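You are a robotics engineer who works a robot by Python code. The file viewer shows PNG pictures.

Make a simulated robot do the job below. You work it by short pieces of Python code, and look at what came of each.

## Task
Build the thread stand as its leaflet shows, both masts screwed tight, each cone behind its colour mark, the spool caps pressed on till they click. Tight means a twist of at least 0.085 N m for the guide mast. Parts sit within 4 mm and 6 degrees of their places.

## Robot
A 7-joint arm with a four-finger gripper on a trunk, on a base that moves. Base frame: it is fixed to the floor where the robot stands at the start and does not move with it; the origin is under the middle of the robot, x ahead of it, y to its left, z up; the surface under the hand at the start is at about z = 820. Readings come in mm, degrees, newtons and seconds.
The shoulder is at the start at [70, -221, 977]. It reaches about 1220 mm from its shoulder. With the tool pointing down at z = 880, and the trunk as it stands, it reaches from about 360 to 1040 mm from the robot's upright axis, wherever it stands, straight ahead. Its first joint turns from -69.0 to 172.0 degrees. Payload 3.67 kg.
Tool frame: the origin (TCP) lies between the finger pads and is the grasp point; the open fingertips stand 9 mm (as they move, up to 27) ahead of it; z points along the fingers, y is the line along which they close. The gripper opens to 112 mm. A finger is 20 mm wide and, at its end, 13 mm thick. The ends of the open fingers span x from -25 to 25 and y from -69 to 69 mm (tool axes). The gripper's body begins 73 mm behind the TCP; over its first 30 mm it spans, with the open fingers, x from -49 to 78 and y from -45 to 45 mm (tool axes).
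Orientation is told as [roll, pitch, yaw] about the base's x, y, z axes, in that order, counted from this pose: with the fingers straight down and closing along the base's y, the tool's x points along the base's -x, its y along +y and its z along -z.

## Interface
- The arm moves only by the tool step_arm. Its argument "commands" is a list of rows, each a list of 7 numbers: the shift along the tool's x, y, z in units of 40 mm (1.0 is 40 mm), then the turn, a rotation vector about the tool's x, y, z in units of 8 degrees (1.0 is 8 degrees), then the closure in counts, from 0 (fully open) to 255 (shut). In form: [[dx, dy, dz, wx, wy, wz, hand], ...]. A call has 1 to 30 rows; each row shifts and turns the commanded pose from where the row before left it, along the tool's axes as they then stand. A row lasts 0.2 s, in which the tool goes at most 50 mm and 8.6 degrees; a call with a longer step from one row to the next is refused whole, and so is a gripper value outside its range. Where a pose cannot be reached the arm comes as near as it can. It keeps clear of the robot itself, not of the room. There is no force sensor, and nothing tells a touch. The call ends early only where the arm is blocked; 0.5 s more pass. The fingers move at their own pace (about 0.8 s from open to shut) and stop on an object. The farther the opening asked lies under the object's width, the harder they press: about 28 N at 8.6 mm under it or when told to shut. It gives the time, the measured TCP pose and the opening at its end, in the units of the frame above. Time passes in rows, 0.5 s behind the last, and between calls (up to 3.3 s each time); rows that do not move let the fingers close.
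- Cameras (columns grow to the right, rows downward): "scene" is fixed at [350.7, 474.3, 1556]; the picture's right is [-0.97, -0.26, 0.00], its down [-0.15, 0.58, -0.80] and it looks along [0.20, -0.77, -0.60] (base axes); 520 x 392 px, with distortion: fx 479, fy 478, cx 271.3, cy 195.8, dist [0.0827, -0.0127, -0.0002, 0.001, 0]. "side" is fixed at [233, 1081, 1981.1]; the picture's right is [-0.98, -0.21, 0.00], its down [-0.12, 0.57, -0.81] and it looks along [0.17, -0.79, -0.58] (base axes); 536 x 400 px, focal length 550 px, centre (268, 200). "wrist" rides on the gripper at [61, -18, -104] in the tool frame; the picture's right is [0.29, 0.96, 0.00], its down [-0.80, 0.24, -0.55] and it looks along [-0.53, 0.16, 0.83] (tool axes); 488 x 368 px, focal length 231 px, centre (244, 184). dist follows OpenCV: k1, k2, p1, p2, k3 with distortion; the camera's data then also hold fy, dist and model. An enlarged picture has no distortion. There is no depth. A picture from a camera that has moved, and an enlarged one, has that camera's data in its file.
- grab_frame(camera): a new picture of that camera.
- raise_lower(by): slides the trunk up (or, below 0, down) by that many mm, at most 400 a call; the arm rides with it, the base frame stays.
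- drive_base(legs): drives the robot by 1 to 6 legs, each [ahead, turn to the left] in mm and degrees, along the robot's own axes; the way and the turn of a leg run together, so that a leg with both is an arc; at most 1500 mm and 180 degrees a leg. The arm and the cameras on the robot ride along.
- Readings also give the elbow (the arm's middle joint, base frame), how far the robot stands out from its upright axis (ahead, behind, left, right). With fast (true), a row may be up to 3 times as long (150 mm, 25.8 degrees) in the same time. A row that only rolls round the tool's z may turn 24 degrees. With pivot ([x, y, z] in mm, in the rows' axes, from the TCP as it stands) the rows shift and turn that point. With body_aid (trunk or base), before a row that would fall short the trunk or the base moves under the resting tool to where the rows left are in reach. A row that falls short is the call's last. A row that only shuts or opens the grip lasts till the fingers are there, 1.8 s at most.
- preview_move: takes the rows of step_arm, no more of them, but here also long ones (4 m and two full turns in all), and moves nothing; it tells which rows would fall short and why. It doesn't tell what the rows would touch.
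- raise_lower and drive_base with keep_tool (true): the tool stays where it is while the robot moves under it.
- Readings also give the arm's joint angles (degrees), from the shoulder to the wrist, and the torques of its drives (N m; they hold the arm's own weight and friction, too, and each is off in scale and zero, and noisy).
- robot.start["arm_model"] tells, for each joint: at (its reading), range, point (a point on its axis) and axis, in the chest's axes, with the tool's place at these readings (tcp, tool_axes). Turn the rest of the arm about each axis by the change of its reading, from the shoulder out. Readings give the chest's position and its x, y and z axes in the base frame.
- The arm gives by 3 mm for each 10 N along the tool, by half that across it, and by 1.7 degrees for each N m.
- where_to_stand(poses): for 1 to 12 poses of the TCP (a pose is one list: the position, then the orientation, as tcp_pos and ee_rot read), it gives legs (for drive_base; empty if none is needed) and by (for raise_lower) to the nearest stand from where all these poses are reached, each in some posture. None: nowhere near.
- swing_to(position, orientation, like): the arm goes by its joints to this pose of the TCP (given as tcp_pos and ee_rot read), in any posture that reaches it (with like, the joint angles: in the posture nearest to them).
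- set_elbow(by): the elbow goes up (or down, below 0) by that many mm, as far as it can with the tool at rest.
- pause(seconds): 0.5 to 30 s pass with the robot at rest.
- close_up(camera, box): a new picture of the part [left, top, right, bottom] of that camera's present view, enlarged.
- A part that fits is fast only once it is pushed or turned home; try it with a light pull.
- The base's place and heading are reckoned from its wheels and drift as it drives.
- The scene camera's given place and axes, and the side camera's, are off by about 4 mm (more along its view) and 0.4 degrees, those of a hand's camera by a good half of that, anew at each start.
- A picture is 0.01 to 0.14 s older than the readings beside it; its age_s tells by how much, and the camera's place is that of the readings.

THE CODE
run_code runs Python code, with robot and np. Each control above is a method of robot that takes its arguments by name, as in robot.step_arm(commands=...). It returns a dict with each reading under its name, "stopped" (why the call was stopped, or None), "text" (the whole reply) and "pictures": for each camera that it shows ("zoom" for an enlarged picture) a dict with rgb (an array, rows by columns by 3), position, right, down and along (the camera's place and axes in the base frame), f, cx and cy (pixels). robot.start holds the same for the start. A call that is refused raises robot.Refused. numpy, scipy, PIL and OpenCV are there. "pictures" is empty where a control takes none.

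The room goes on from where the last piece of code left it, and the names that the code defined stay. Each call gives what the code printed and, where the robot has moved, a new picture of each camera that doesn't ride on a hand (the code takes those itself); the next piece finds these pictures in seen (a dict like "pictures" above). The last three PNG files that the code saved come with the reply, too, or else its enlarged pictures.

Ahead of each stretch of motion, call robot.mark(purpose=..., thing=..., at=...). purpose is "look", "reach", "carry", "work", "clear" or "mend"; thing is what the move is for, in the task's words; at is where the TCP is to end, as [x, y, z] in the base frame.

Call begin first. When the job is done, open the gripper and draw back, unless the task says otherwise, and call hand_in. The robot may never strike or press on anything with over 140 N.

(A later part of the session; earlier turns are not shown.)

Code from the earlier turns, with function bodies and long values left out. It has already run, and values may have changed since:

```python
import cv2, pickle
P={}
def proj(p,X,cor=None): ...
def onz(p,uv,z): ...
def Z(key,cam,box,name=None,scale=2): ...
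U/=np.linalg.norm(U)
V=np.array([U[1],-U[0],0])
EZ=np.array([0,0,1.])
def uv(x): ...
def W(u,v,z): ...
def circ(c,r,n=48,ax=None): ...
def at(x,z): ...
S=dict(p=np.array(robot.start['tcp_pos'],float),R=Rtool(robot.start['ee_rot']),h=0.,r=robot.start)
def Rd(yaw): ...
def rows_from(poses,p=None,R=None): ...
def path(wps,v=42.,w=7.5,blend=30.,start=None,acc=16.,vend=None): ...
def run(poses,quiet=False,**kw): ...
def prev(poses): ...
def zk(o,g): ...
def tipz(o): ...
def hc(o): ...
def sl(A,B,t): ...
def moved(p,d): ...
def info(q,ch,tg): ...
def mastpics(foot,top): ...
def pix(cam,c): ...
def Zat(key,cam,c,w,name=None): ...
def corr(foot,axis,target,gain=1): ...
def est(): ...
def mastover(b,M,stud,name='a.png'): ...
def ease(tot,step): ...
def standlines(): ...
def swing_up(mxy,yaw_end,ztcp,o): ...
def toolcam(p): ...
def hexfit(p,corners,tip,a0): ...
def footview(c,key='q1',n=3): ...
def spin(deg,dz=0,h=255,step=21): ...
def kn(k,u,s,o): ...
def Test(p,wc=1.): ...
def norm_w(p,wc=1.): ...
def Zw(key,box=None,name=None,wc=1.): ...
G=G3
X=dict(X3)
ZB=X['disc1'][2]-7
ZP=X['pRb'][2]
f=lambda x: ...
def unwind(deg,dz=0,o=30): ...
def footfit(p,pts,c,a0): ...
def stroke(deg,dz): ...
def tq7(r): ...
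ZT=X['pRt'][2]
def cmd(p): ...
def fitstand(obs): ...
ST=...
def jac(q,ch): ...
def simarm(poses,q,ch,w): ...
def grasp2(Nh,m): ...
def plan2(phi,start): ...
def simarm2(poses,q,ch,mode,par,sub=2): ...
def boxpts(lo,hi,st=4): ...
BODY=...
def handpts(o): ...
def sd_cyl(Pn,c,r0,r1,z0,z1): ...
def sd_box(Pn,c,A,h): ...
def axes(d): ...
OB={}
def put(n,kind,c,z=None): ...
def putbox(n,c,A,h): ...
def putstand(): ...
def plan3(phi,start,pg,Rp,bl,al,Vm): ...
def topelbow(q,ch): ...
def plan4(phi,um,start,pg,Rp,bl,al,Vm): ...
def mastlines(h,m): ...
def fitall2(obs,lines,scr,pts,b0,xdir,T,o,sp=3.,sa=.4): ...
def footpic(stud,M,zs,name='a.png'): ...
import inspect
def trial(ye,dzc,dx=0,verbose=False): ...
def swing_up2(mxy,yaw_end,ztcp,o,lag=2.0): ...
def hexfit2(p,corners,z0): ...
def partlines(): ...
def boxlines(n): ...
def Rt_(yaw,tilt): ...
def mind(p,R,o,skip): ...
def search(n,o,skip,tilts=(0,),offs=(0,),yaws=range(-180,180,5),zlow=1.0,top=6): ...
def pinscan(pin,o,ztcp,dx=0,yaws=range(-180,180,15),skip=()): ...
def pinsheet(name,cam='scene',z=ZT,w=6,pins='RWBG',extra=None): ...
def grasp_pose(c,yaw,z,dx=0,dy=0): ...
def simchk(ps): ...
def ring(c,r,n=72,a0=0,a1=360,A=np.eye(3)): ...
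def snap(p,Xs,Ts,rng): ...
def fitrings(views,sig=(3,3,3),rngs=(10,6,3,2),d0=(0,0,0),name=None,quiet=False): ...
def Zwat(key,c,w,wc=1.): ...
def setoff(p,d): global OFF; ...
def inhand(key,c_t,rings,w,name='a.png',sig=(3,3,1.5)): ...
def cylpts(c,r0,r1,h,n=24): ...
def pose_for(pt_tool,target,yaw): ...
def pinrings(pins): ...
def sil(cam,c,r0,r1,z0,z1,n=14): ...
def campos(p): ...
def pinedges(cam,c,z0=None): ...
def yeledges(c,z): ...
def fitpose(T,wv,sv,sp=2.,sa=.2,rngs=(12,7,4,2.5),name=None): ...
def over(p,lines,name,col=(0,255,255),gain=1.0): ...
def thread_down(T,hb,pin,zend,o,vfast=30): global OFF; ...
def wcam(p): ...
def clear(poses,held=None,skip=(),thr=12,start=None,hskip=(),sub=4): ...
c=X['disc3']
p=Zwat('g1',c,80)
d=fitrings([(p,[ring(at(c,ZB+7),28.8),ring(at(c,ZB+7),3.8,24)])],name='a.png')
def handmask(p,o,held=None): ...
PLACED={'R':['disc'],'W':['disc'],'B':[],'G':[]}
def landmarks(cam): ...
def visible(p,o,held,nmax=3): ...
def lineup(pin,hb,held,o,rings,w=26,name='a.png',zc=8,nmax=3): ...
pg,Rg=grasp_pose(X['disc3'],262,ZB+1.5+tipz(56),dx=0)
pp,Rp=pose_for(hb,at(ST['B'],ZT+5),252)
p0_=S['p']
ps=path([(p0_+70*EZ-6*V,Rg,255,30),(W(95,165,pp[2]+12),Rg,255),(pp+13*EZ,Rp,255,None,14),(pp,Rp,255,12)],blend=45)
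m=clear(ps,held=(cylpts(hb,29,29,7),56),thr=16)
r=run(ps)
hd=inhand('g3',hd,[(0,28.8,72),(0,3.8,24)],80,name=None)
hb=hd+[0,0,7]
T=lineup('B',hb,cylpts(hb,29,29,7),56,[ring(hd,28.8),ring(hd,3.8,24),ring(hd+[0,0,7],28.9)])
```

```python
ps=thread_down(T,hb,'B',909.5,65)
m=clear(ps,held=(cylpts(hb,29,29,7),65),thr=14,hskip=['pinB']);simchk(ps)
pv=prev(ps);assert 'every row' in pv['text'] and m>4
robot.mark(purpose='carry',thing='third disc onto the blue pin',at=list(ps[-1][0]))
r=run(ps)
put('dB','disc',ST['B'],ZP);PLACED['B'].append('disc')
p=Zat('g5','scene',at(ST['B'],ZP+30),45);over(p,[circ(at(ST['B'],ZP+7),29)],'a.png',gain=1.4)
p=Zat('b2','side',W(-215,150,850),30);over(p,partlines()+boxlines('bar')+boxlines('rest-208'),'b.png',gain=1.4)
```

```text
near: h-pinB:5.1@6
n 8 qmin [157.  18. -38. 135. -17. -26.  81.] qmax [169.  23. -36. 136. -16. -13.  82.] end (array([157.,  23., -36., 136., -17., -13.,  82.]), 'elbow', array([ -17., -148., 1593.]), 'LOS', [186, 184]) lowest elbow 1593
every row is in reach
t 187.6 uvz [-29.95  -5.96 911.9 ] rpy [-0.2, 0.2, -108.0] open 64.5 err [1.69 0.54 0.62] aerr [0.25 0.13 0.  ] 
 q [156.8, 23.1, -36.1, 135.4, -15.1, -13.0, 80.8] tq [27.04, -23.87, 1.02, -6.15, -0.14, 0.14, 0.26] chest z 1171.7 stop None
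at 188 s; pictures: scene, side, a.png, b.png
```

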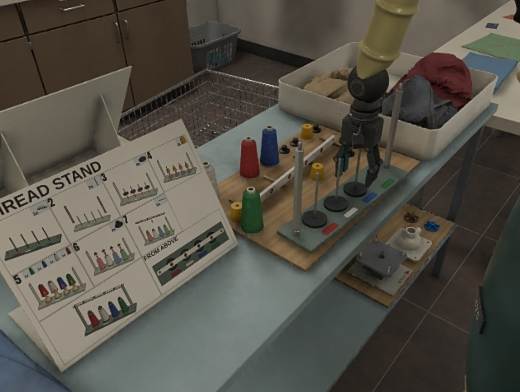

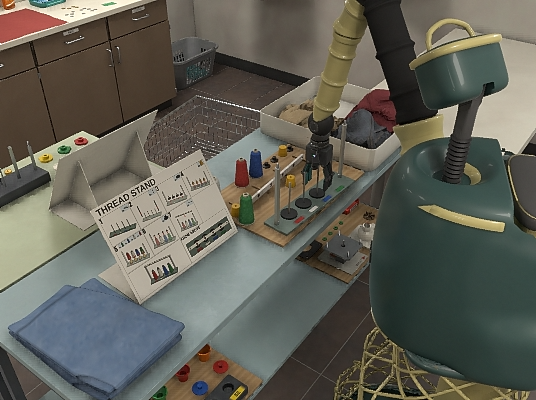

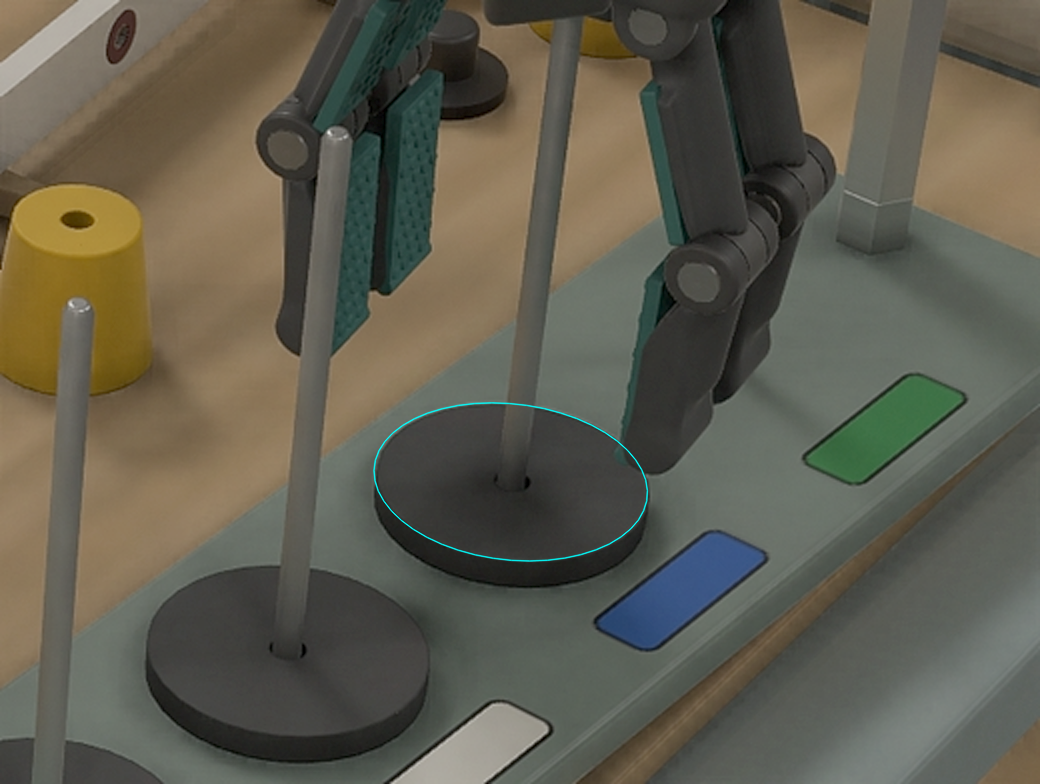

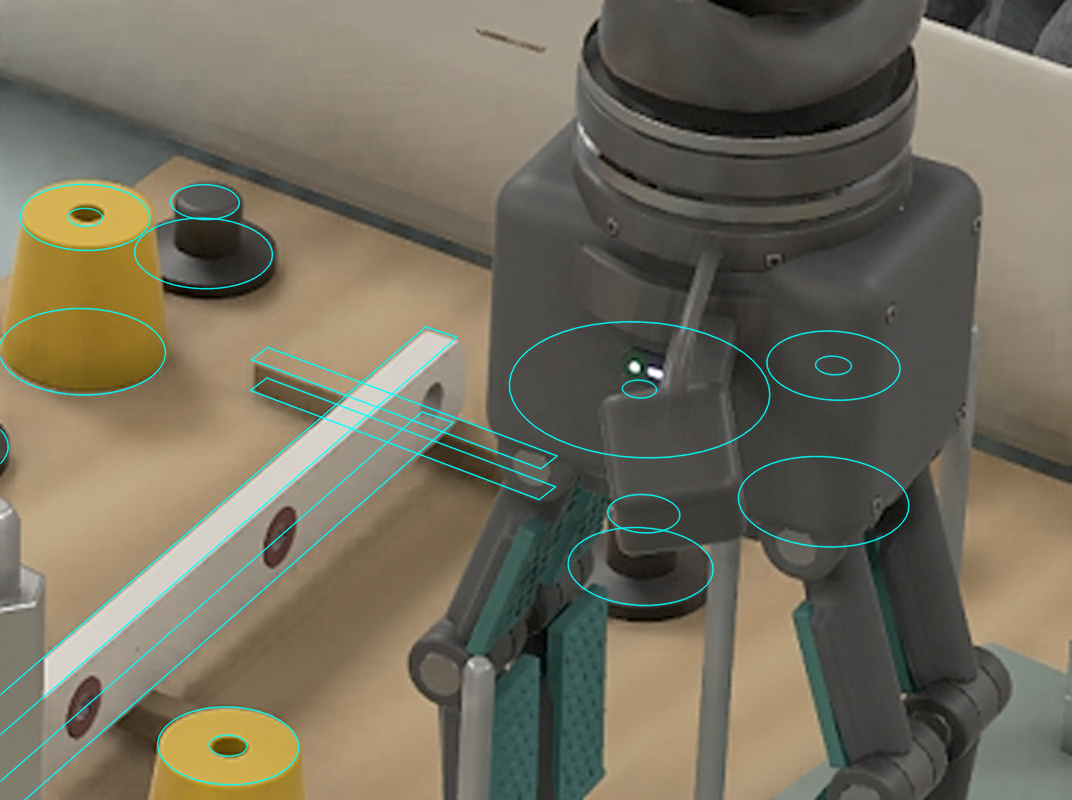

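```python
OFF=0.0*U+1.3*V-1.8*EZ
pg,Rg=grasp_pose(X['disc4'],246,ZB+1.5+tipz(56),dx=0)
p0_,R0_=S['p'],S['R']
ps=path([(p0_+104*EZ,R0_,hc(65),None,26),(W(-95,85,1016),R0_,hc(50),None,50),(pg+100*EZ+6*U+2*V,Rg,hc(36),None,45),(pg+30*EZ+1*V,Rg,hc(36),30,0)],blend=30)
m=clear(ps,thr=20);simchk(ps);pv=prev(ps);assert m>4.5 and 'every row' in pv['text']
robot.mark(purpose='reach',thing='fourth disc',at=list(pg))
r=run(ps)
c=X['disc4'];p=Zwat('g1',c,80)
d=fitrings([(p,[ring(at(c,ZB+7),28.8),ring(at(c,ZB+7),3.8,24)])],name='a.png');setoff(p,d)
p2=Zw('g2',None);q=moved(p2,np.concatenate([-d,[0,0,0]]));over(q,partlines()[:0]+[circ(at(X['yB'],ZB+35),14.5),circ(at(c,ZB+7),29)],'b.png',gain=1.3)
```

```text
near: h-yB:7.2@13 h-pinB:7.5@0 h-bar:13.0@13
n 14 qmin [156.  18. -45. 103. -18. -36.  73.] qmax [169.  41. -37. 136. -14. -14.  81.] end (array([156.,  41., -43., 103., -18., -32.,  73.]), 'elbow', array([-154., -121., 1502.]), 'LOS', [196, 191]) lowest elbow 1502
every row is in reach
t 192.1 uvz [-246.57  145.45  887.3 ] rpy [-0.1, 0.1, -114.3] open 36.8 err [ 1.76  1.29 -2.4 ] aerr [ 0.13  0.05 -0.3 ] 
 q [154.8, 40.7, -43.3, 103.5, -15.4, -31.3, 71.3] tq [26.65, -39.56, 3.43, -10.94, -0.07, 0.03, 0.27] chest z 1171.9 stop None
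shift uvz [-1.56  0.41 -0.11] inliers 67 of 96
OFF uvz [ 2.4   0.33 -2.02]
at 192 s; pictures: scene, side, a.png, b.png
```

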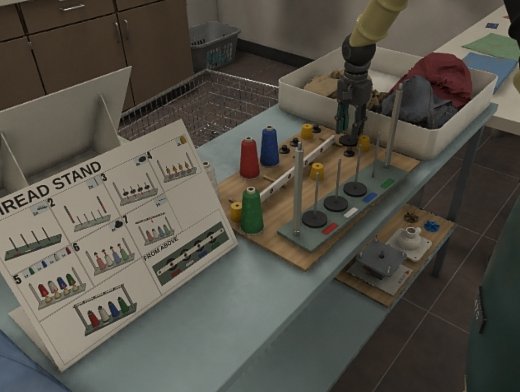

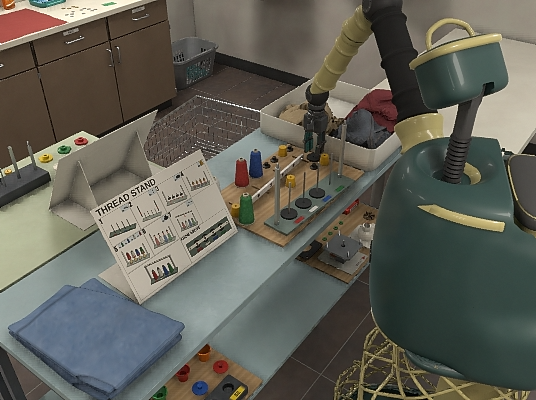

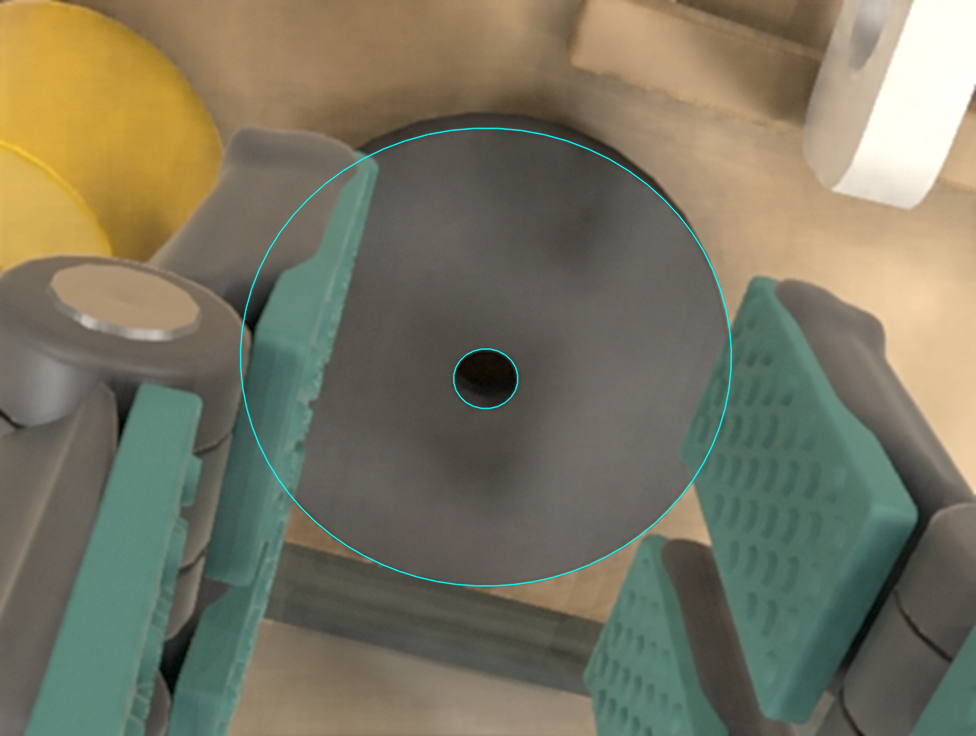

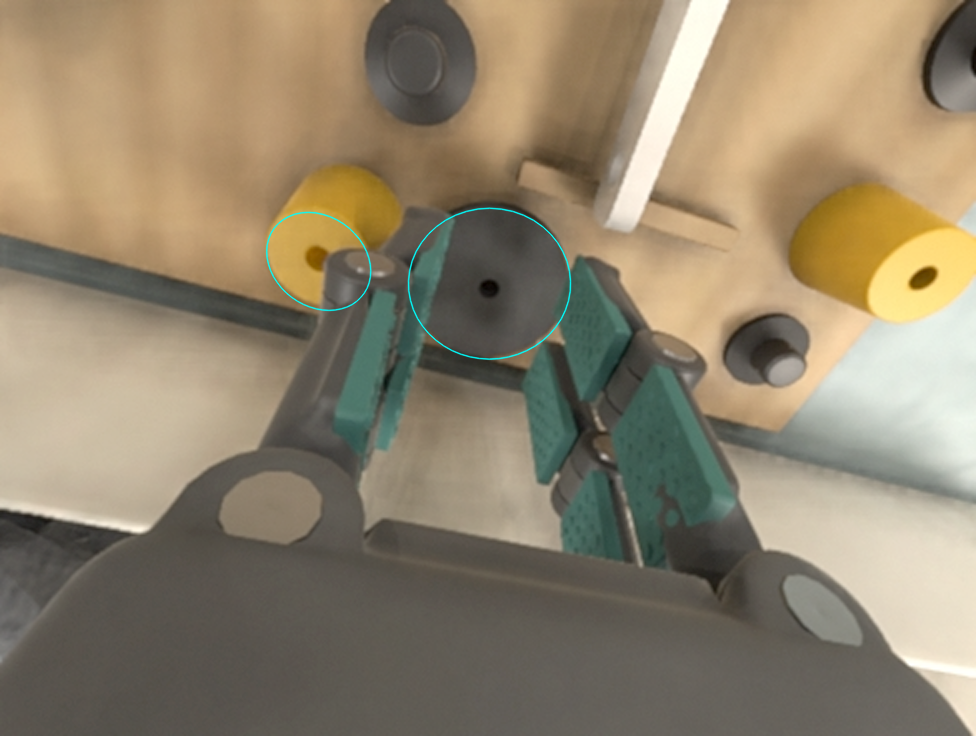

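```python
pg,Rg=grasp_pose(X['disc4'],246,ZB+1.5+tipz(56),dx=0)
def ztip(o,zt): return at(pg,zt+tipz(o)-OFF[2])
ps=path([(ztip(36,841.8)+1*V,Rg,hc(36),10)])+[(ztip(o,841.5)+V*dv,Rg,hc(o)) for o,dv in ((42,.8),(49,.5),(56,.3),(62,0),(66,0),(66,0))]
ps+=[(ztip(66,838),Rg,hc(66)),(pg,Rg,hc(66))]
clear(ps,thr=10,skip=['yB'])
robot.mark(purpose='reach',thing='fourth disc',at=list(pg))
r=run(ps)
p=Zat('g5','scene',at(X['disc4'],ZB+20),25,'a.png')
p2=Zw('g2',None,'b.png')
```

```text
near: h-board:3.0@10 h-disc4:3.1@5
t 194.8 uvz [-249.57  144.37  859.  ] rpy [-0.4, 0.3, -114.3] open 65.7 err [ 1.17  0.25 -0.92] aerr [ 0.44  0.24 -0.3 ] 
 q [152.1, 42.6, -42.2, 102.7, -15.2, -29.5, 71.0] tq [27.6, -39.8, 2.97, -10.1, -0.01, 0.08, 0.24] chest z 1171.9 stop None
at 195 s; pictures: scene, side, a.png, b.png
```

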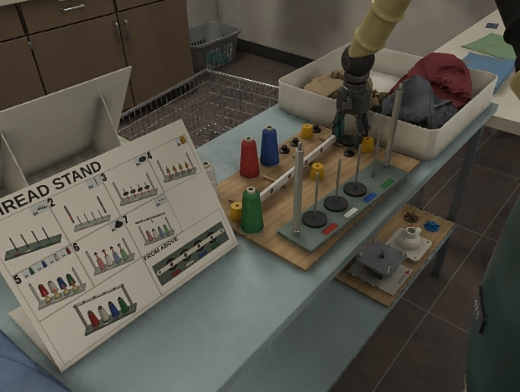

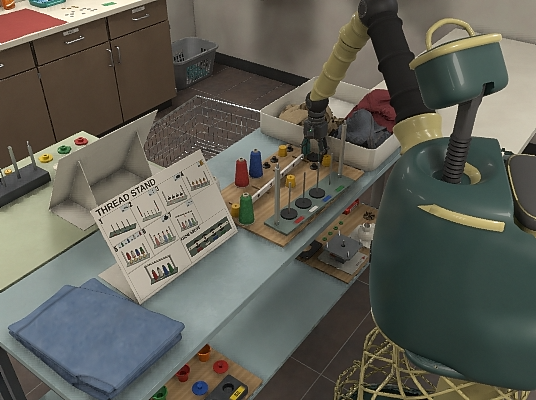

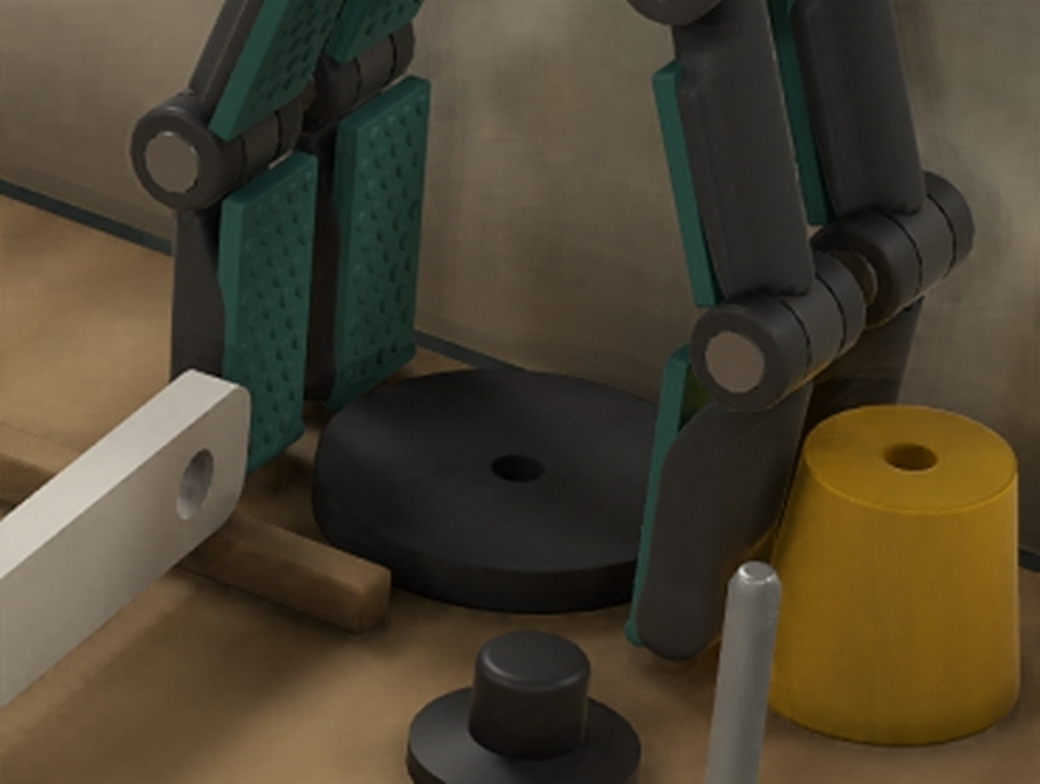

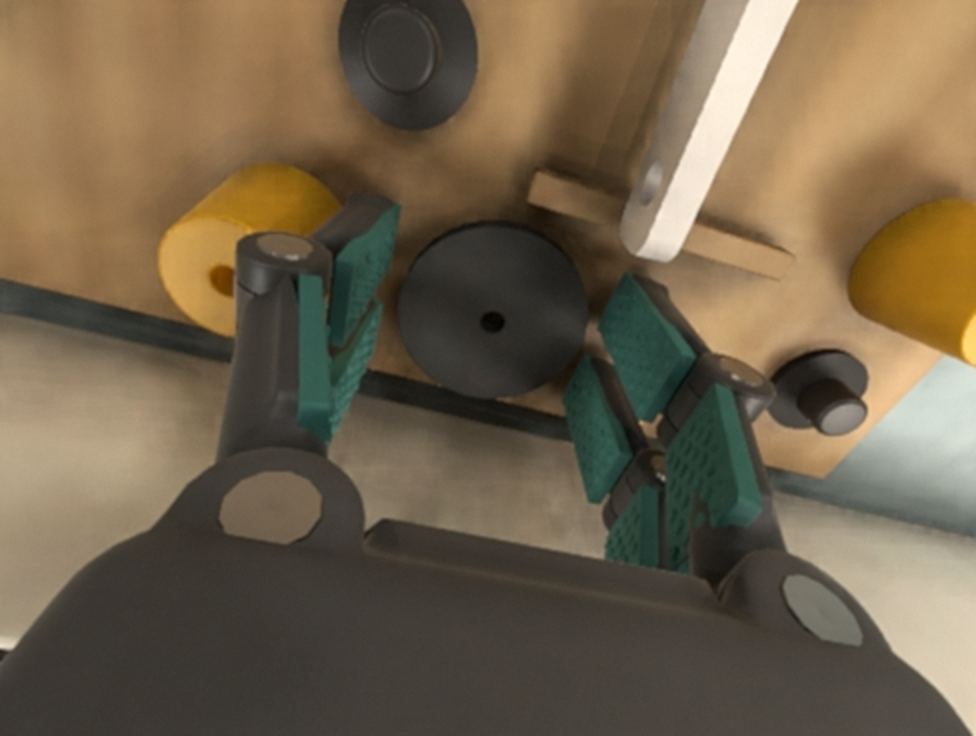

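```python
X['yB']=onz(P['g5'],(911,457),ZB+35);put('yB','yel',X['yB']);print(uv(X['yB']))
robot.mark(purpose='reach',thing='fourth disc',at=list(S['p']))
r=run([(S['p'],S['R'],255)])
hd=inhand('g3',np.array([0,0,19.]),[(0,28.8,72),(0,3.8,24)],80,name=None);assert 54<r['opening']<59
OB.pop('disc4');X.pop('disc4');hb=hd+[0,0,7]
pinscan('G',65,909,hd[0],yaws=range(185,300,5))
OFF=0.3*U+1.2*V-1.5*EZ
pp,Rp=pose_for(hb,at(ST['G'],ZT+5),242);p0_=S['p']
ps=path([(p0_+60*EZ,Rg,255,30),(W(-190,115,985),Rg,255),(W(-100,62,pp[2]+14),Rp,255),(pp+13*EZ+5*U,Rp,255,None,14),(pp,Rp,255,12)],blend=40)
m=clear(ps,held=(cylpts(hb,29,29,7),56),thr=16);simchk(ps);pv=prev(ps)
```

```text
[-242.74   80.45  866.38]
t 195.9 uvz [-249.44  144.42  859.4 ] rpy [-0.3, 0.0, -114.2] open 55.4 err [ 1.3   0.3  -0.52] aerr [ 0.12  0.27 -0.2 ] 
 q [152.0, 42.5, -42.2, 102.8, -15.2, -29.2, 71.0] tq [26.86, -38.58, 3.2, -10.59, -0.03, 0.01, 0.24] chest z 1171.9 stop None
in hand [ 0.01 -0.13 19.05]
G 0.006945024757104486 185:-0 190:4 195:8 200:11 205:8 210:5 215:2 220:2 225:4 230:5 235:6 240:7 245:7 250:6 255:5 260:4 265:2 270:3 275:5 280:9 285:10 290:7 295:4
near: p-board:3.4@0 h-board:4.4@0 h-yB:5.7@0 p-rest-208:9.1@0 h-mastG:12.9@11 h-rest-208:13.1@0 h-bar:15.2@1
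n 12 qmin [153.  17. -49. 103. -15. -34.  70.] qmax [169.  42. -43. 132.  -5. -27.  79.] end (array([168.,  18., -49., 132.,  -6., -27.,  72.]), 'elbow', array([ -16., -242., 1643.]), 'LOS', [197, 192]) lowest elbow 1490
every row is in reach
at 196 s; pictures: scene, side, 549_zoom.png
```

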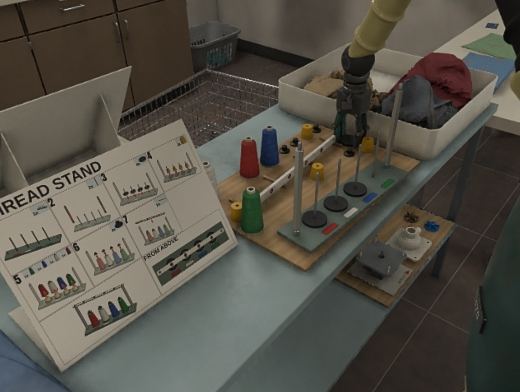

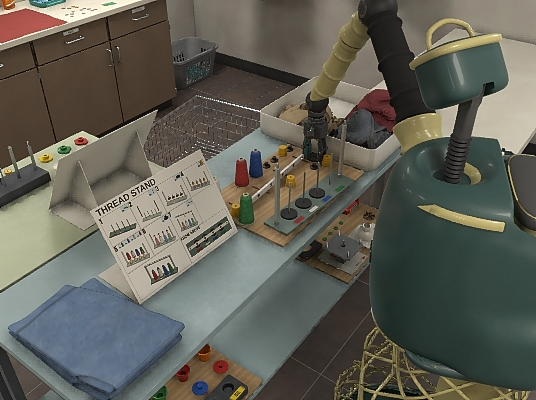

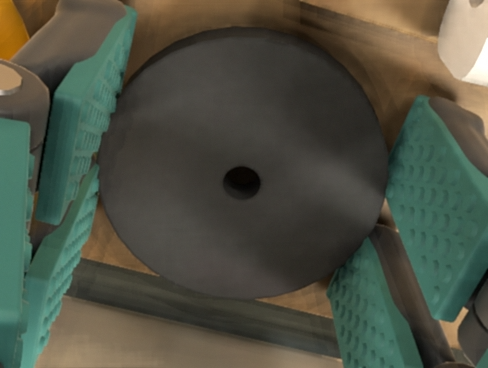

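```python
robot.mark(purpose='carry',thing='fourth disc onto the green pin',at=list(pp))
r=run(ps)
hd=inhand('g3',hd,[(0,28.8,72),(0,3.8,24)],80,name=None);hb=hd+[0,0,7]
T=lineup('G',hb,cylpts(hb,29,29,7),56,[ring(hd,28.8),ring(hd,3.8,24),ring(hd+[0,0,7],28.9)])
p=Zat('g6','scene',at(ST['sG'],1075),40,'b.png')
```

```text
t 199.2 uvz [-110.19  -12.57 1008.3 ] rpy [-0.1, 0.1, -117.8] open 55.4 err [ 1.82 -0.6  -1.44] aerr [0.14 0.04 0.2 ] 
 q [166.4, 16.5, -49.1, 132.1, -0.4, -26.6, 67.2] tq [20.86, -24.44, 0.23, -10.37, -0.17, 0.07, 0.19] chest z 1172.1 stop None
in hand [-0.19 -0.12 19.34]
landmarks ['yC', 'yD']
pose shift uvz [-1.14  1.26 -0.76] rot [ 0.48 -0.39  0.28] [(35, 49), (43, 52), (54, 98)]
hole - pin [ 0.23 -0.15  3.57] true-cmd [ 0.42  1.   -2.63]
at 199 s; pictures: scene, side, a.png, b.png
```

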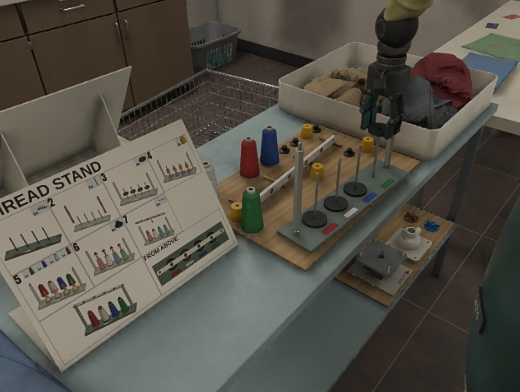

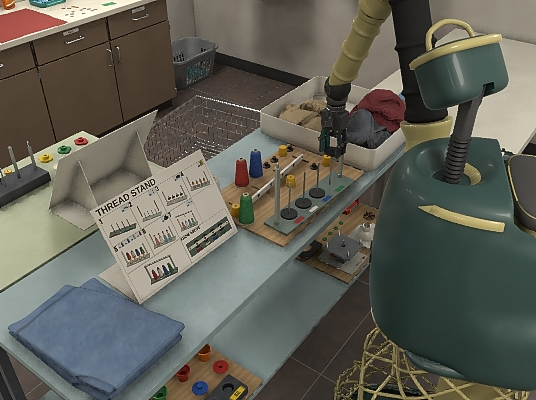

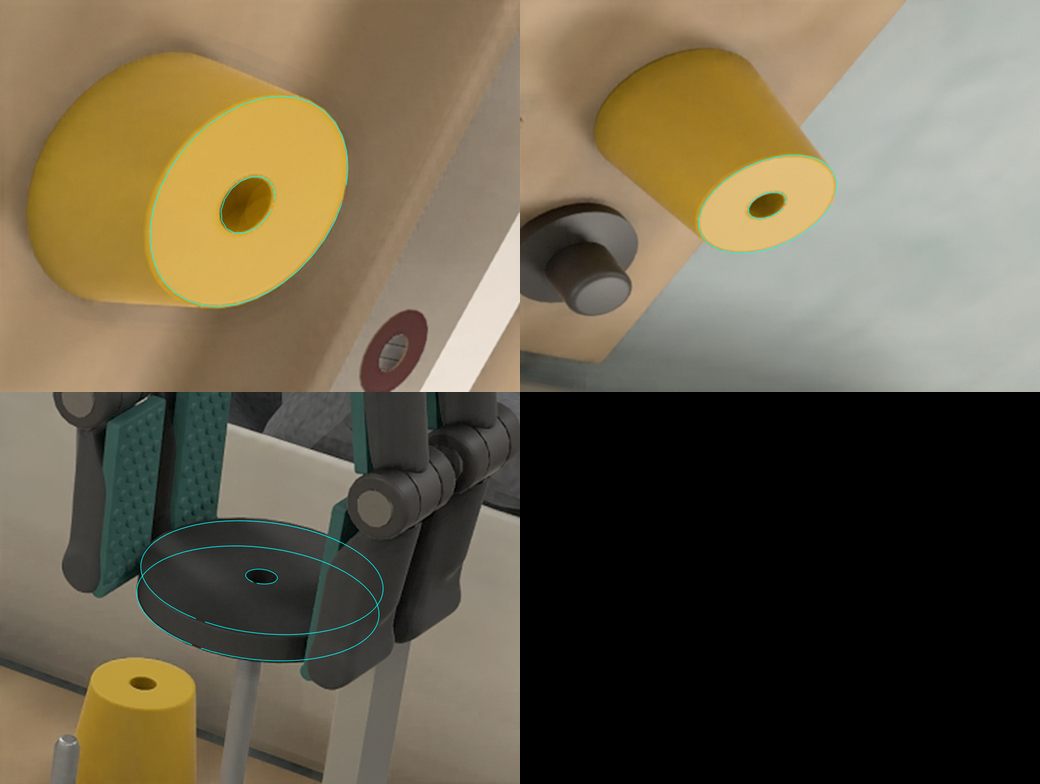

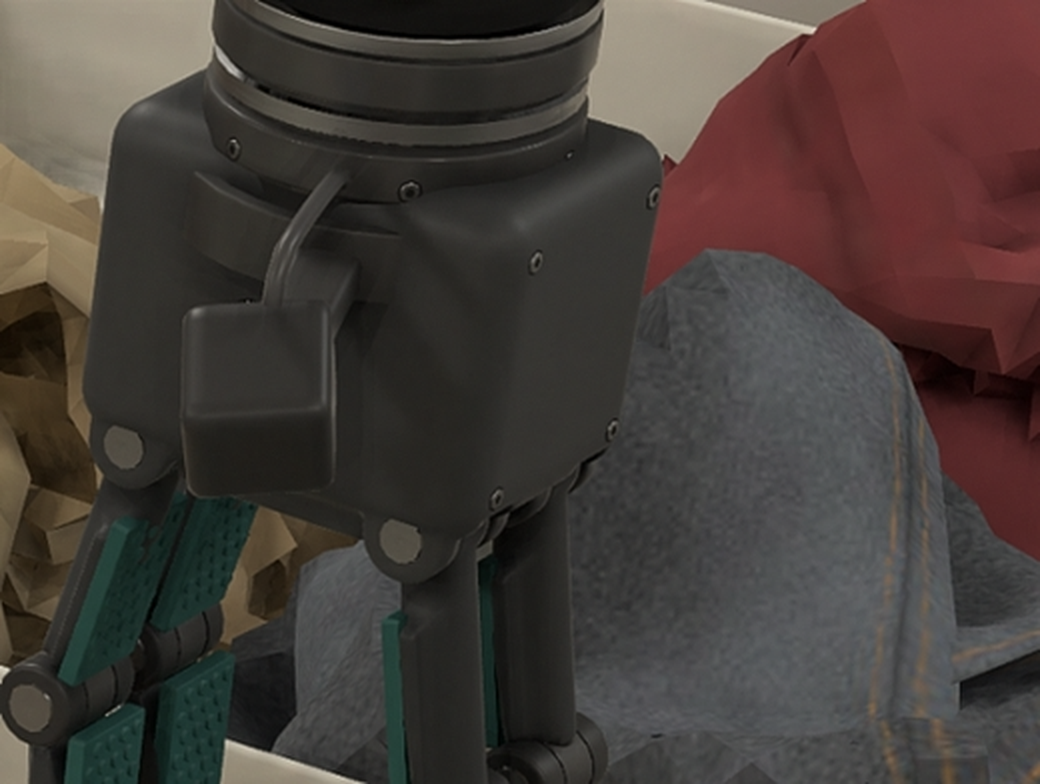

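```python
p=Zw('g4',None,None)
over(p,[circ(at(ST[c],ZP+7),29) for c in 'WB']+[at(ST[c],ZT) for c in 'RWBG']+[at(ST['sG'],1081.4),circ(at(ST['sG'],ZP),9)],'b.png',gain=1.2)
p=Z('b2','scene',[295,110,395,185]);over(p,partlines(),'c.png',gain=1.4)
```

```text
at 199 s; pictures: b.png, c.png
```

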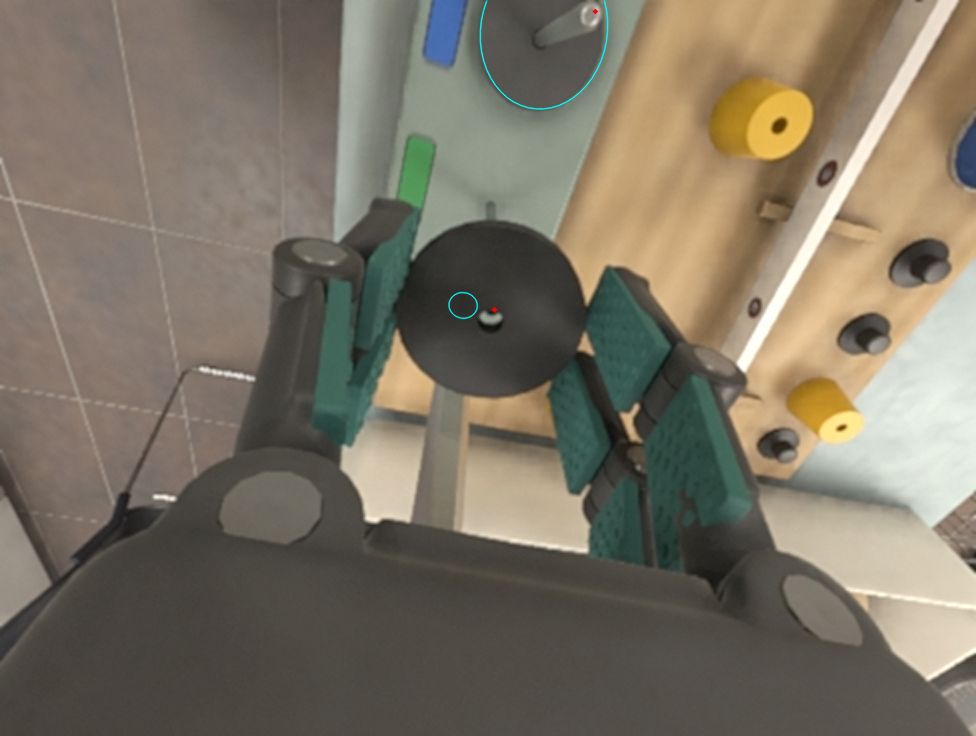

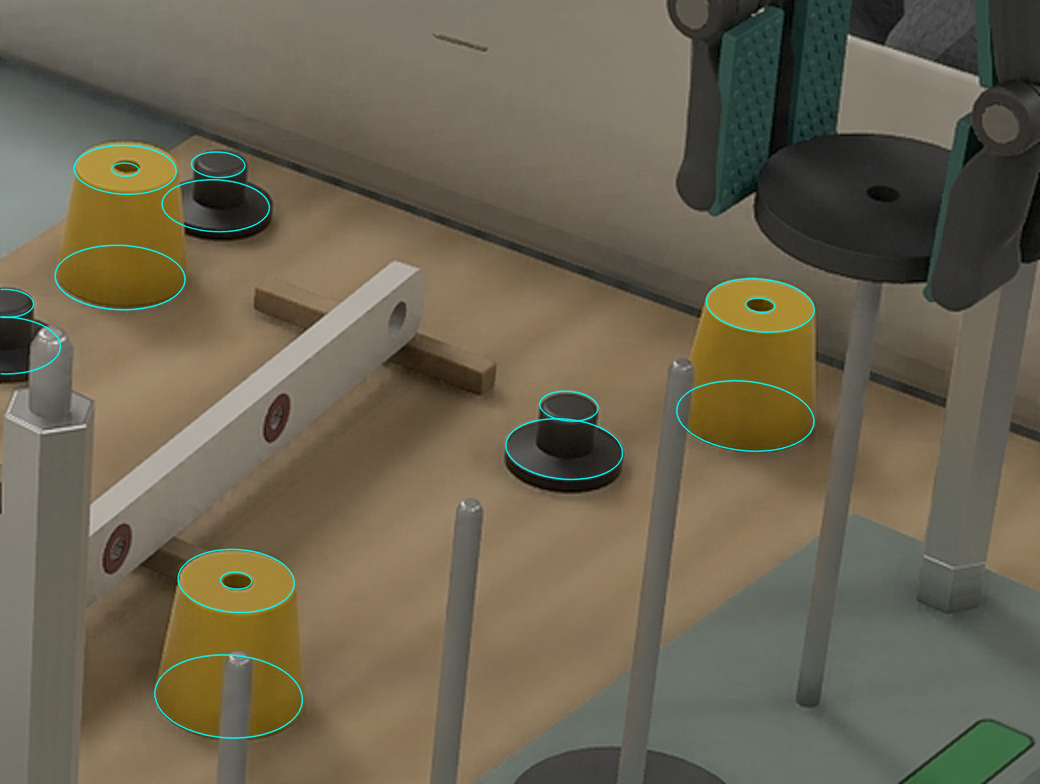

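```python
def refine(k,cam='scene'):
    c=X[k]
    if k[0]=='y': rs=yeledges(c,ZB);z=ZB+35;kind='yel'
    elif k in('c1','c2','c3','cN'): rs=[ring(at(c,ZB+4),15.7,40),ring(at(c,ZB+16.9),7.5,20)];z=ZB+10;kind='cap'
    else: rs=[ring(at(c,ZB+110),8.8,32),ring(at(c,ZB+110),6,24)];z=ZB+110;kind='cone'
    p=Zat('r',cam,at(c,z),20);print(k,end=' ');d=fitrings([(p,rs)],sig=(2,2,.01),rngs=(6,4,2.5));X[k]=c+d*[1,1,0];put(k,kind,X[k])
for k in ['yA','yB','yC','yD','c1','c3','cN','red','blue','green','white']: refine(k)
def landmarks(cam):
    L={}
    for c in 'RWBG':
        top=PLACED[c][-1] if PLACED[c] else None
        if top in(None,'disc','yel'):
            z0={None:ZP+2,'disc':ZP+9,'yel':ZP+44}[top];L['pin'+c]=pinedges(cam,c,ZT-45);L['foot'+c]=sil(cam,ST[c],3,3,z0,z0+35)
        elif top=='cone': L['neck'+c]=[ring(at(ST[c],ZCONE),8.8,36)]
        else: L['cap'+c]=[ring(at(ST[c],ZCONE+4),15.6,40)]
    for k,v in X.items():
        if k in('yA','yB','yC','yD'): L[k]=yeledges(v,ZB)
        if k in('red','blue','green','white'): L[k]=[ring(at(v,ZB+110),8.8,32),ring(at(v,ZB+110),6,24)]
    for c in('sR','sG'): L['tip'+c]=sil(cam,ST[c],4,4,1066,1077,8)
    return L
src=inspect.getsource(visible).replace('>14','>5').replace('<962','<971').replace('<722','<731').replace('>=0.6*','>=0.4*');exec(src)
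T=lineup('G',hb,cylpts(hb,29,29,7),56,[ring(hd,28.8),ring(hd,3.8,24),ring(hd+[0,0,7],28.9)])
```

```text
yA shift uvz [ 0.07 -0.12 -0.  ] inliers 29 of 52
yB shift uvz [-0.11  0.42  0.  ] inliers 34 of 52
yC shift uvz [-0.01 -0.32  0.  ] inliers 40 of 52
yD shift uvz [-1.76  0.81  0.  ] inliers 40 of 52
c1 shift uvz [-1.04  1.54  0.  ] inliers 35 of 60
c3 shift uvz [-2.13  0.13  0.  ] inliers 23 of 60
cN shift uvz [ 0.37 -0.01  0.  ] inliers 31 of 60
red shift uvz [-1.39  1.35  0.  ] inliers 52 of 56
blue shift uvz [-1.23  1.68  0.  ] inliers 52 of 56
green shift uvz [ 0.27 -0.26 -0.  ] inliers 46 of 56
white shift uvz [-0.01  1.84  0.  ] inliers 39 of 56
landmarks ['pinB', 'footB', 'yC']
pose shift uvz [0.84 0.48 0.4 ] rot [ 0.01 -0.14 -0.06] [(29, 29), (28, 28), (30, 51), (67, 101)]
hole - pin [ 1.97 -0.95  4.74] true-cmd [ 2.4   0.21 -1.47]
at 199 s; pictures: a.png
```

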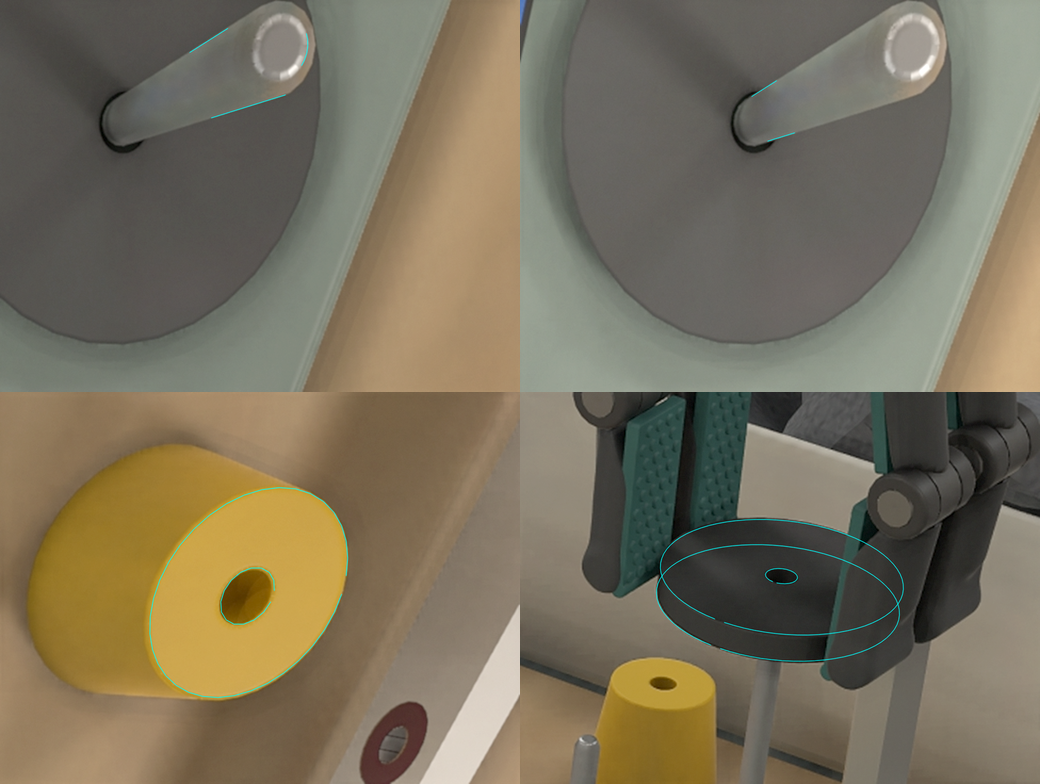

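```python
ps=thread_down((T[0]-0.2*U+0.1*V,T[1]),hb,'G',909.5,65)
m=clear(ps,held=(cylpts(hb,29,29,7),65),thr=14,hskip=['pinG']);simchk(ps)
pv=prev(ps);assert 'every row' in pv['text'] and m>4
robot.mark(purpose='carry',thing='fourth disc onto the green pin',at=list(ps[-1][0]))
r=run(ps)
put('dG','disc',ST['G'],ZP);PLACED['G'].append('disc')
p=Zat('g5','scene',at(ST['G'],ZP+30),45);over(p,[circ(at(ST['G'],ZP+7),29),circ(at(ST['sG'],ZP),9),circ(at(ST['B'],ZP+7),29)],'a.png',gain=1.4)
def searchp(n,o,ztcp,yaws=range(150,330,10),dx=0):
    print(n,' '.join('%d:%.0f%s'%((y,)+(lambda a:(a[0],'' if a[0]>9 else '('+a[1]+')'))(mind(at(X[n],ztcp)-Rd(y)[:,0]*dx,Rd(y),o,[n]))) for y in yaws))
for n in ['yB','yD','yC','yA']: searchp(n,44,ZB+35-12+26.4)
for pin in 'RG': pinscan(pin,42,909,0,yaws=range(150,330,10))
```

```text
near: h-pinG:5.1@6 h-mastG:7.1@7
n 8 qmin [158.  17. -49. 132.  -1. -27.  67.] qmax [166.  26. -46. 132.  -1. -15.  67.] end (array([158.,  26., -46., 132.,  -1., -15.,  67.]), 'elbow', array([ -42., -152., 1587.]), 'LOS', [189, 187]) lowest elbow 1587
every row is in reach
t 201.6 uvz [-113.76   -9.77  910.8 ] rpy [-0.2, 0.1, -117.9] open 65.4 err [ 0.01  1.34 -0.17] aerr [0.18 0.13 0.1 ] 
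 q [157.6, 25.2, -46.3, 131.9, 0.6, -15.0, 66.0] tq [24.91, -27.52, 0.26, -6.87, -0.1, -0.08, 0.27] chest z 1172.1 stop None
yB 150:8(bin) 160:9(bin) 170:6(bin) 180:4(bin) 190:3(bin) 200:5(bin) 210:8(bin) 220:12 230:17 240:23 250:19 260:14 270:10 280:8(bin) 290:5(bin) 300:4(bin) 310:4(bin) 320:5(bin)
yD 150:7(c3) 160:7(c3) 170:6(c3) 180:6(c3) 190:6(c3) 200:6(c3) 210:8(c3) 220:12 230:15 240:16 250:16 260:15 270:11 280:8(c3) 290:6(c3) 300:6(c3) 310:6(c3) 320:6(c3)
yC 150:15 160:16 170:15 180:10 190:6(bar) 200:4(bar) 210:3(bar) 220:3(bar) 230:4(bar) 240:7(bar) 250:10 260:7(bar) 270:4(bar) 280:3(bar) 290:3(bar) 300:4(bar) 310:7(bar) 320:10
yA 150:0(bar) 160:-2(bar) 170:-4(bar) 180:-6(green) 190:-12(green) 200:-16(green) 210:-18(green) 220:-15(green) 230:-13(green) 240:-12(green) 250:-14(green) 260:-16(green) 270:-19(green) 280:-14(green) 290:-8(green) 300:-3(green) 310:0(bar) 320:2(bar)
R 0 150:13 160:12 170:10 180:5 190:5 200:-0 210:-6 220:-7 230:-6 240:-8 250:3 260:14 270:16 280:14 290:7 300:4 310:8 320:11
G 0 150:13 160:12 170:10 180:5 190:5 200:11 210:5 220:2 230:5 240:7 250:6 260:4 270:3 280:9 290:7 300:4 310:8 320:11
at 202 s; pictures: scene, side, a.png
```

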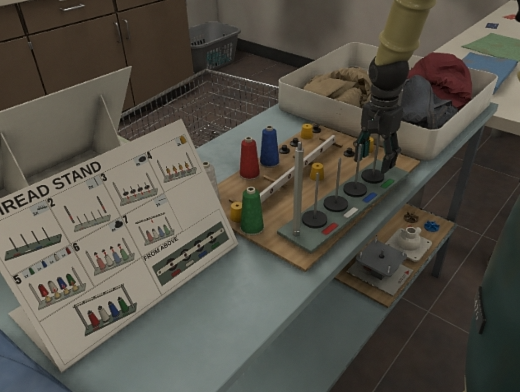

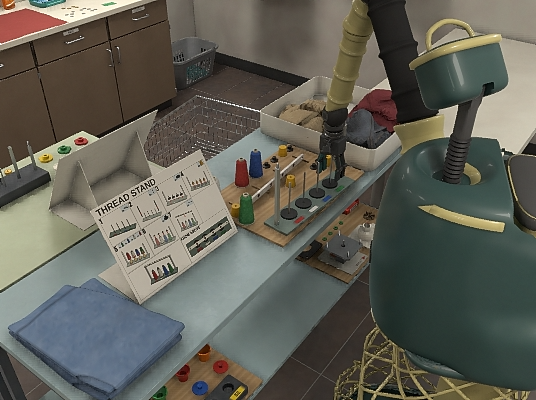

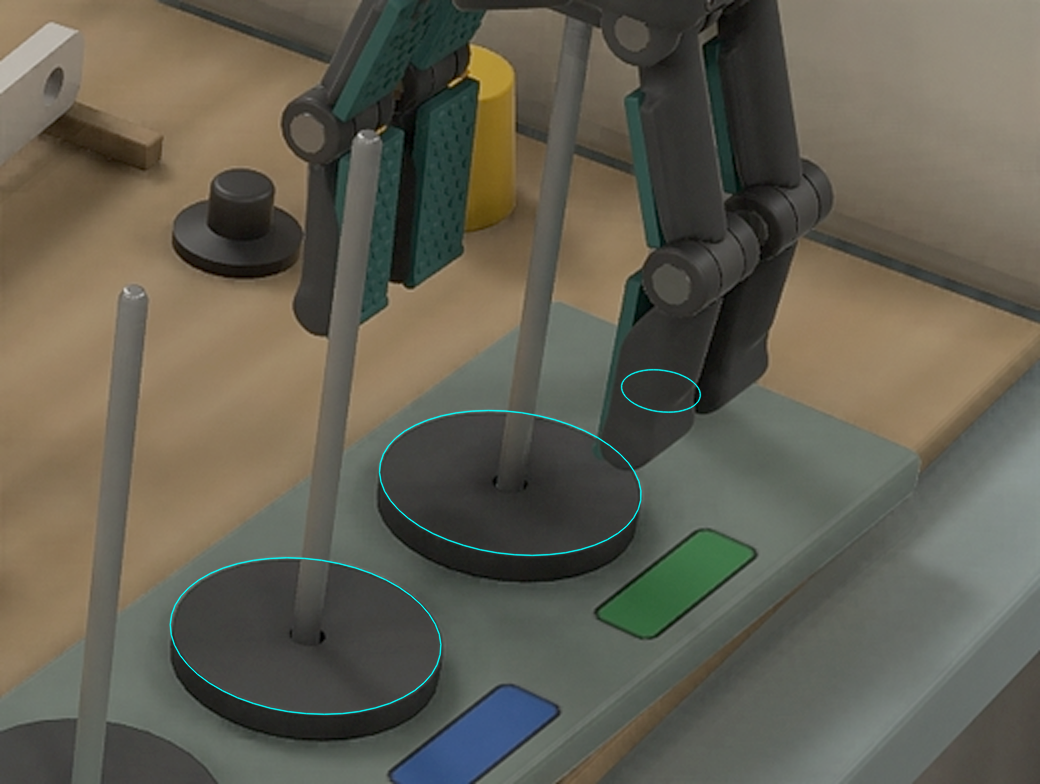

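```python
def go(ps,purpose,thing,held=None,minc=4.5,thr=14,skip=(),hskip=(),at_=None,pv=True):
    m=clear(ps,held=held,thr=thr,skip=skip,hskip=hskip);simchk(ps)
    assert m>minc,'too near'
    if pv:
        t=robot.preview_move(commands=rows_from(ps if len(ps)<=30 else [ps[int(round(i))] for i in np.linspace(0,len(ps)-1,30)]))['text'];assert 'every row' in t,t
    robot.mark(purpose=purpose,thing=thing,at=list(ps[-1][0] if at_ is None else at_))
    return run(ps)
def see_yel(n):
    c=X[n];p=Zwat('g1',at(c,ZB+25),50)
    d=fitrings([(p,yeledges(c,ZB)+sil(wcam(p),c,18.75,14.5,ZB+2,ZB+33))],name='a.png',sig=(3,3,1));setoff(p,d)
ZG=ZB+35-9+26.5
OFF=1.2*U+0.8*V-1.7*EZ
pg,Rg=grasp_pose(X['yB'],244,ZG)
p0_,R0_=S['p'],S['R']
ps=path([(p0_+104*EZ+2*U,R0_,hc(65),None,24),(W(-116,66,1014),R0_,hc(52),None,40),(W(-225,88,975),Rg,hc(42),None,40),(pg+50*EZ,Rg,hc(42),None,20),(pg+18*EZ,Rg,hc(42),25,0)],blend=30)
r=go(ps,'reach','first yellow holder',at_=pg)
see_yel('yB')
```

```text
near: h-mastG:6.2@0 h-pinG:7.2@0 h-yB:11.7@11
n 12 qmin [156.  16. -51. 112.  -3. -32.  60.] qmax [166.  35. -46. 132.   2. -16.  67.] end (array([156.,  35., -50., 112.,  -3., -27.,  60.]), 'elbow', array([-113., -129., 1538.]), 'LOS', [195, 191]) lowest elbow 1538
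t 205.0 uvz [-243.75   81.78  899.5 ] rpy [0.0, 0.2, -116.2] open 42.0 err [ 0.3   1.71 -4.08] aerr [ 0.18 -0.09 -0.2 ] 
 q [156.2, 35.3, -50.0, 112.0, -3.6, -26.4, 61.1] tq [24.9, -37.03, 0.93, -9.84, 0.01, 0.06, 0.23] chest z 1172.4 stop None
shift uvz [ 0.87 -0.74  2.4 ] inliers 67 of 80
OFF uvz [-0.08  1.89 -5.83]
at 205 s; pictures: scene, side, a.png
```

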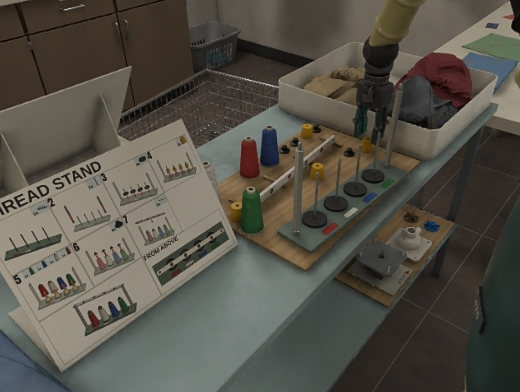

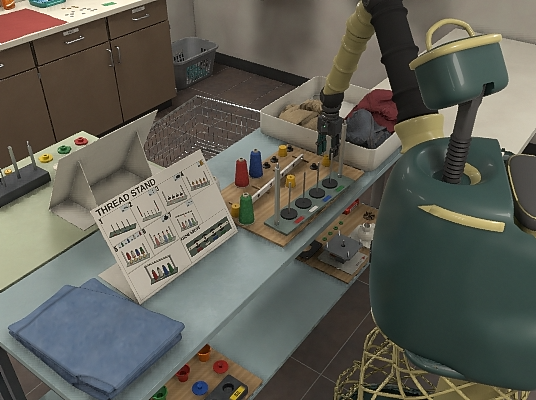

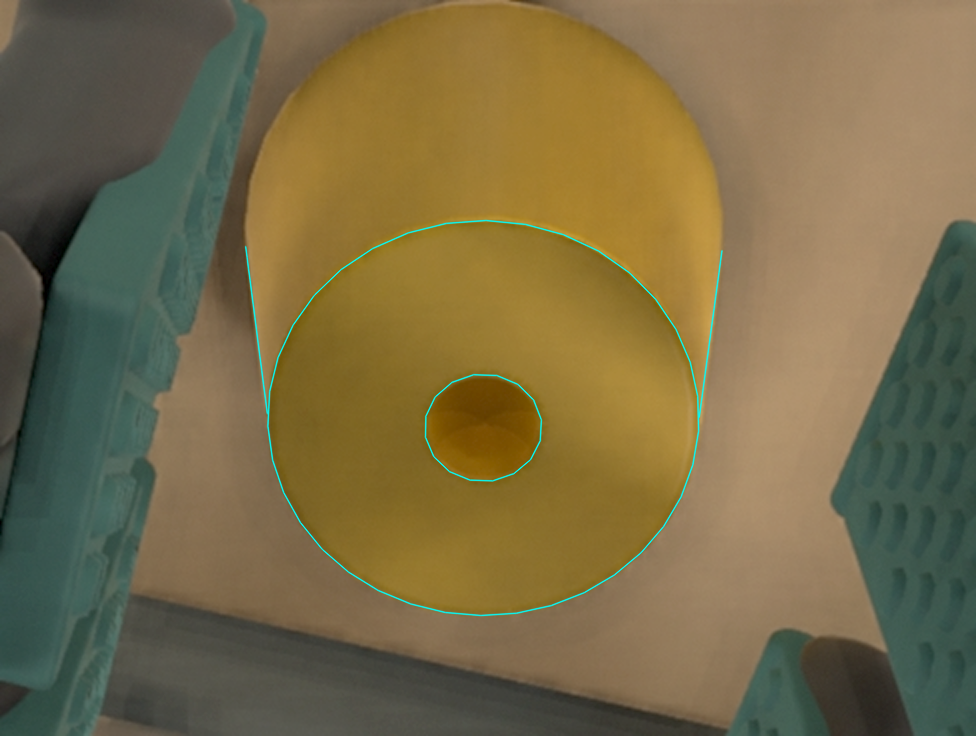

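```python
p=P['g1'];c=X['yB']
for rr in (14.3,14.45,14.6):
    print(rr,end=' ');d=fitrings([(p,[ring(at(c,ZB+35),rr,48),ring(at(c,ZB+35),3.95,16)])],sig=(3,3,3))
RY=14.55
def yeledges(c,z): return [ring(at(c,z+35),RY,40),ring(at(c,z+35),3.95,16)]
def see_yel(n):
    c=X[n];p=Zwat('g1',at(c,ZB+25),50)
    d=fitrings([(p,yeledges(c,ZB))],name='a.png',sig=(3,3,.3));setoff(p,d)
see_yel('yB')
pg,Rg=grasp_pose(X['yB'],244,ZG)
robot.mark(purpose='reach',thing='first yellow holder',at=list(pg))
r=run(path([(pg,Rg,hc(42),9)])+[(pg,Rg,255)])
YR=[(0,RY,40),(0,3.95,16)]
hd=inhand('g3',np.array([0,0,17.5]),YR,50,name='a.png',sig=(3,3,.5))
s5=Zat('g5','scene',at(X['yB'],ZB+25),16,'b.png')
```

```text
14.3 shift uvz [ 0.78 -0.72  2.18] inliers 56 of 64
14.45 shift uvz [ 0.14 -0.55  0.77] inliers 54 of 64
14.6 shift uvz [-0.5  -0.38 -0.64] inliers 52 of 64
shift uvz [-0.68 -0.1  -1.47] inliers 45 of 56
OFF uvz [ 1.04  1.61 -3.35]
t 206.4 uvz [-243.19   79.34  884.8 ] rpy [-0.2, 0.2, -116.2] open 28.4 err [ 0.7   0.08 -2.43] aerr [ 0.27  0.09 -0.2 ] 
 q [155.1, 36.3, -49.6, 112.1, -3.5, -25.1, 60.9] tq [24.19, -36.95, 1.49, -9.97, 0.01, -0.12, 0.32] chest z 1172.4 stop None
in hand [-0.5   0.18 19.3 ]
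at 206 s; pictures: scene, side, a.png, b.png
```

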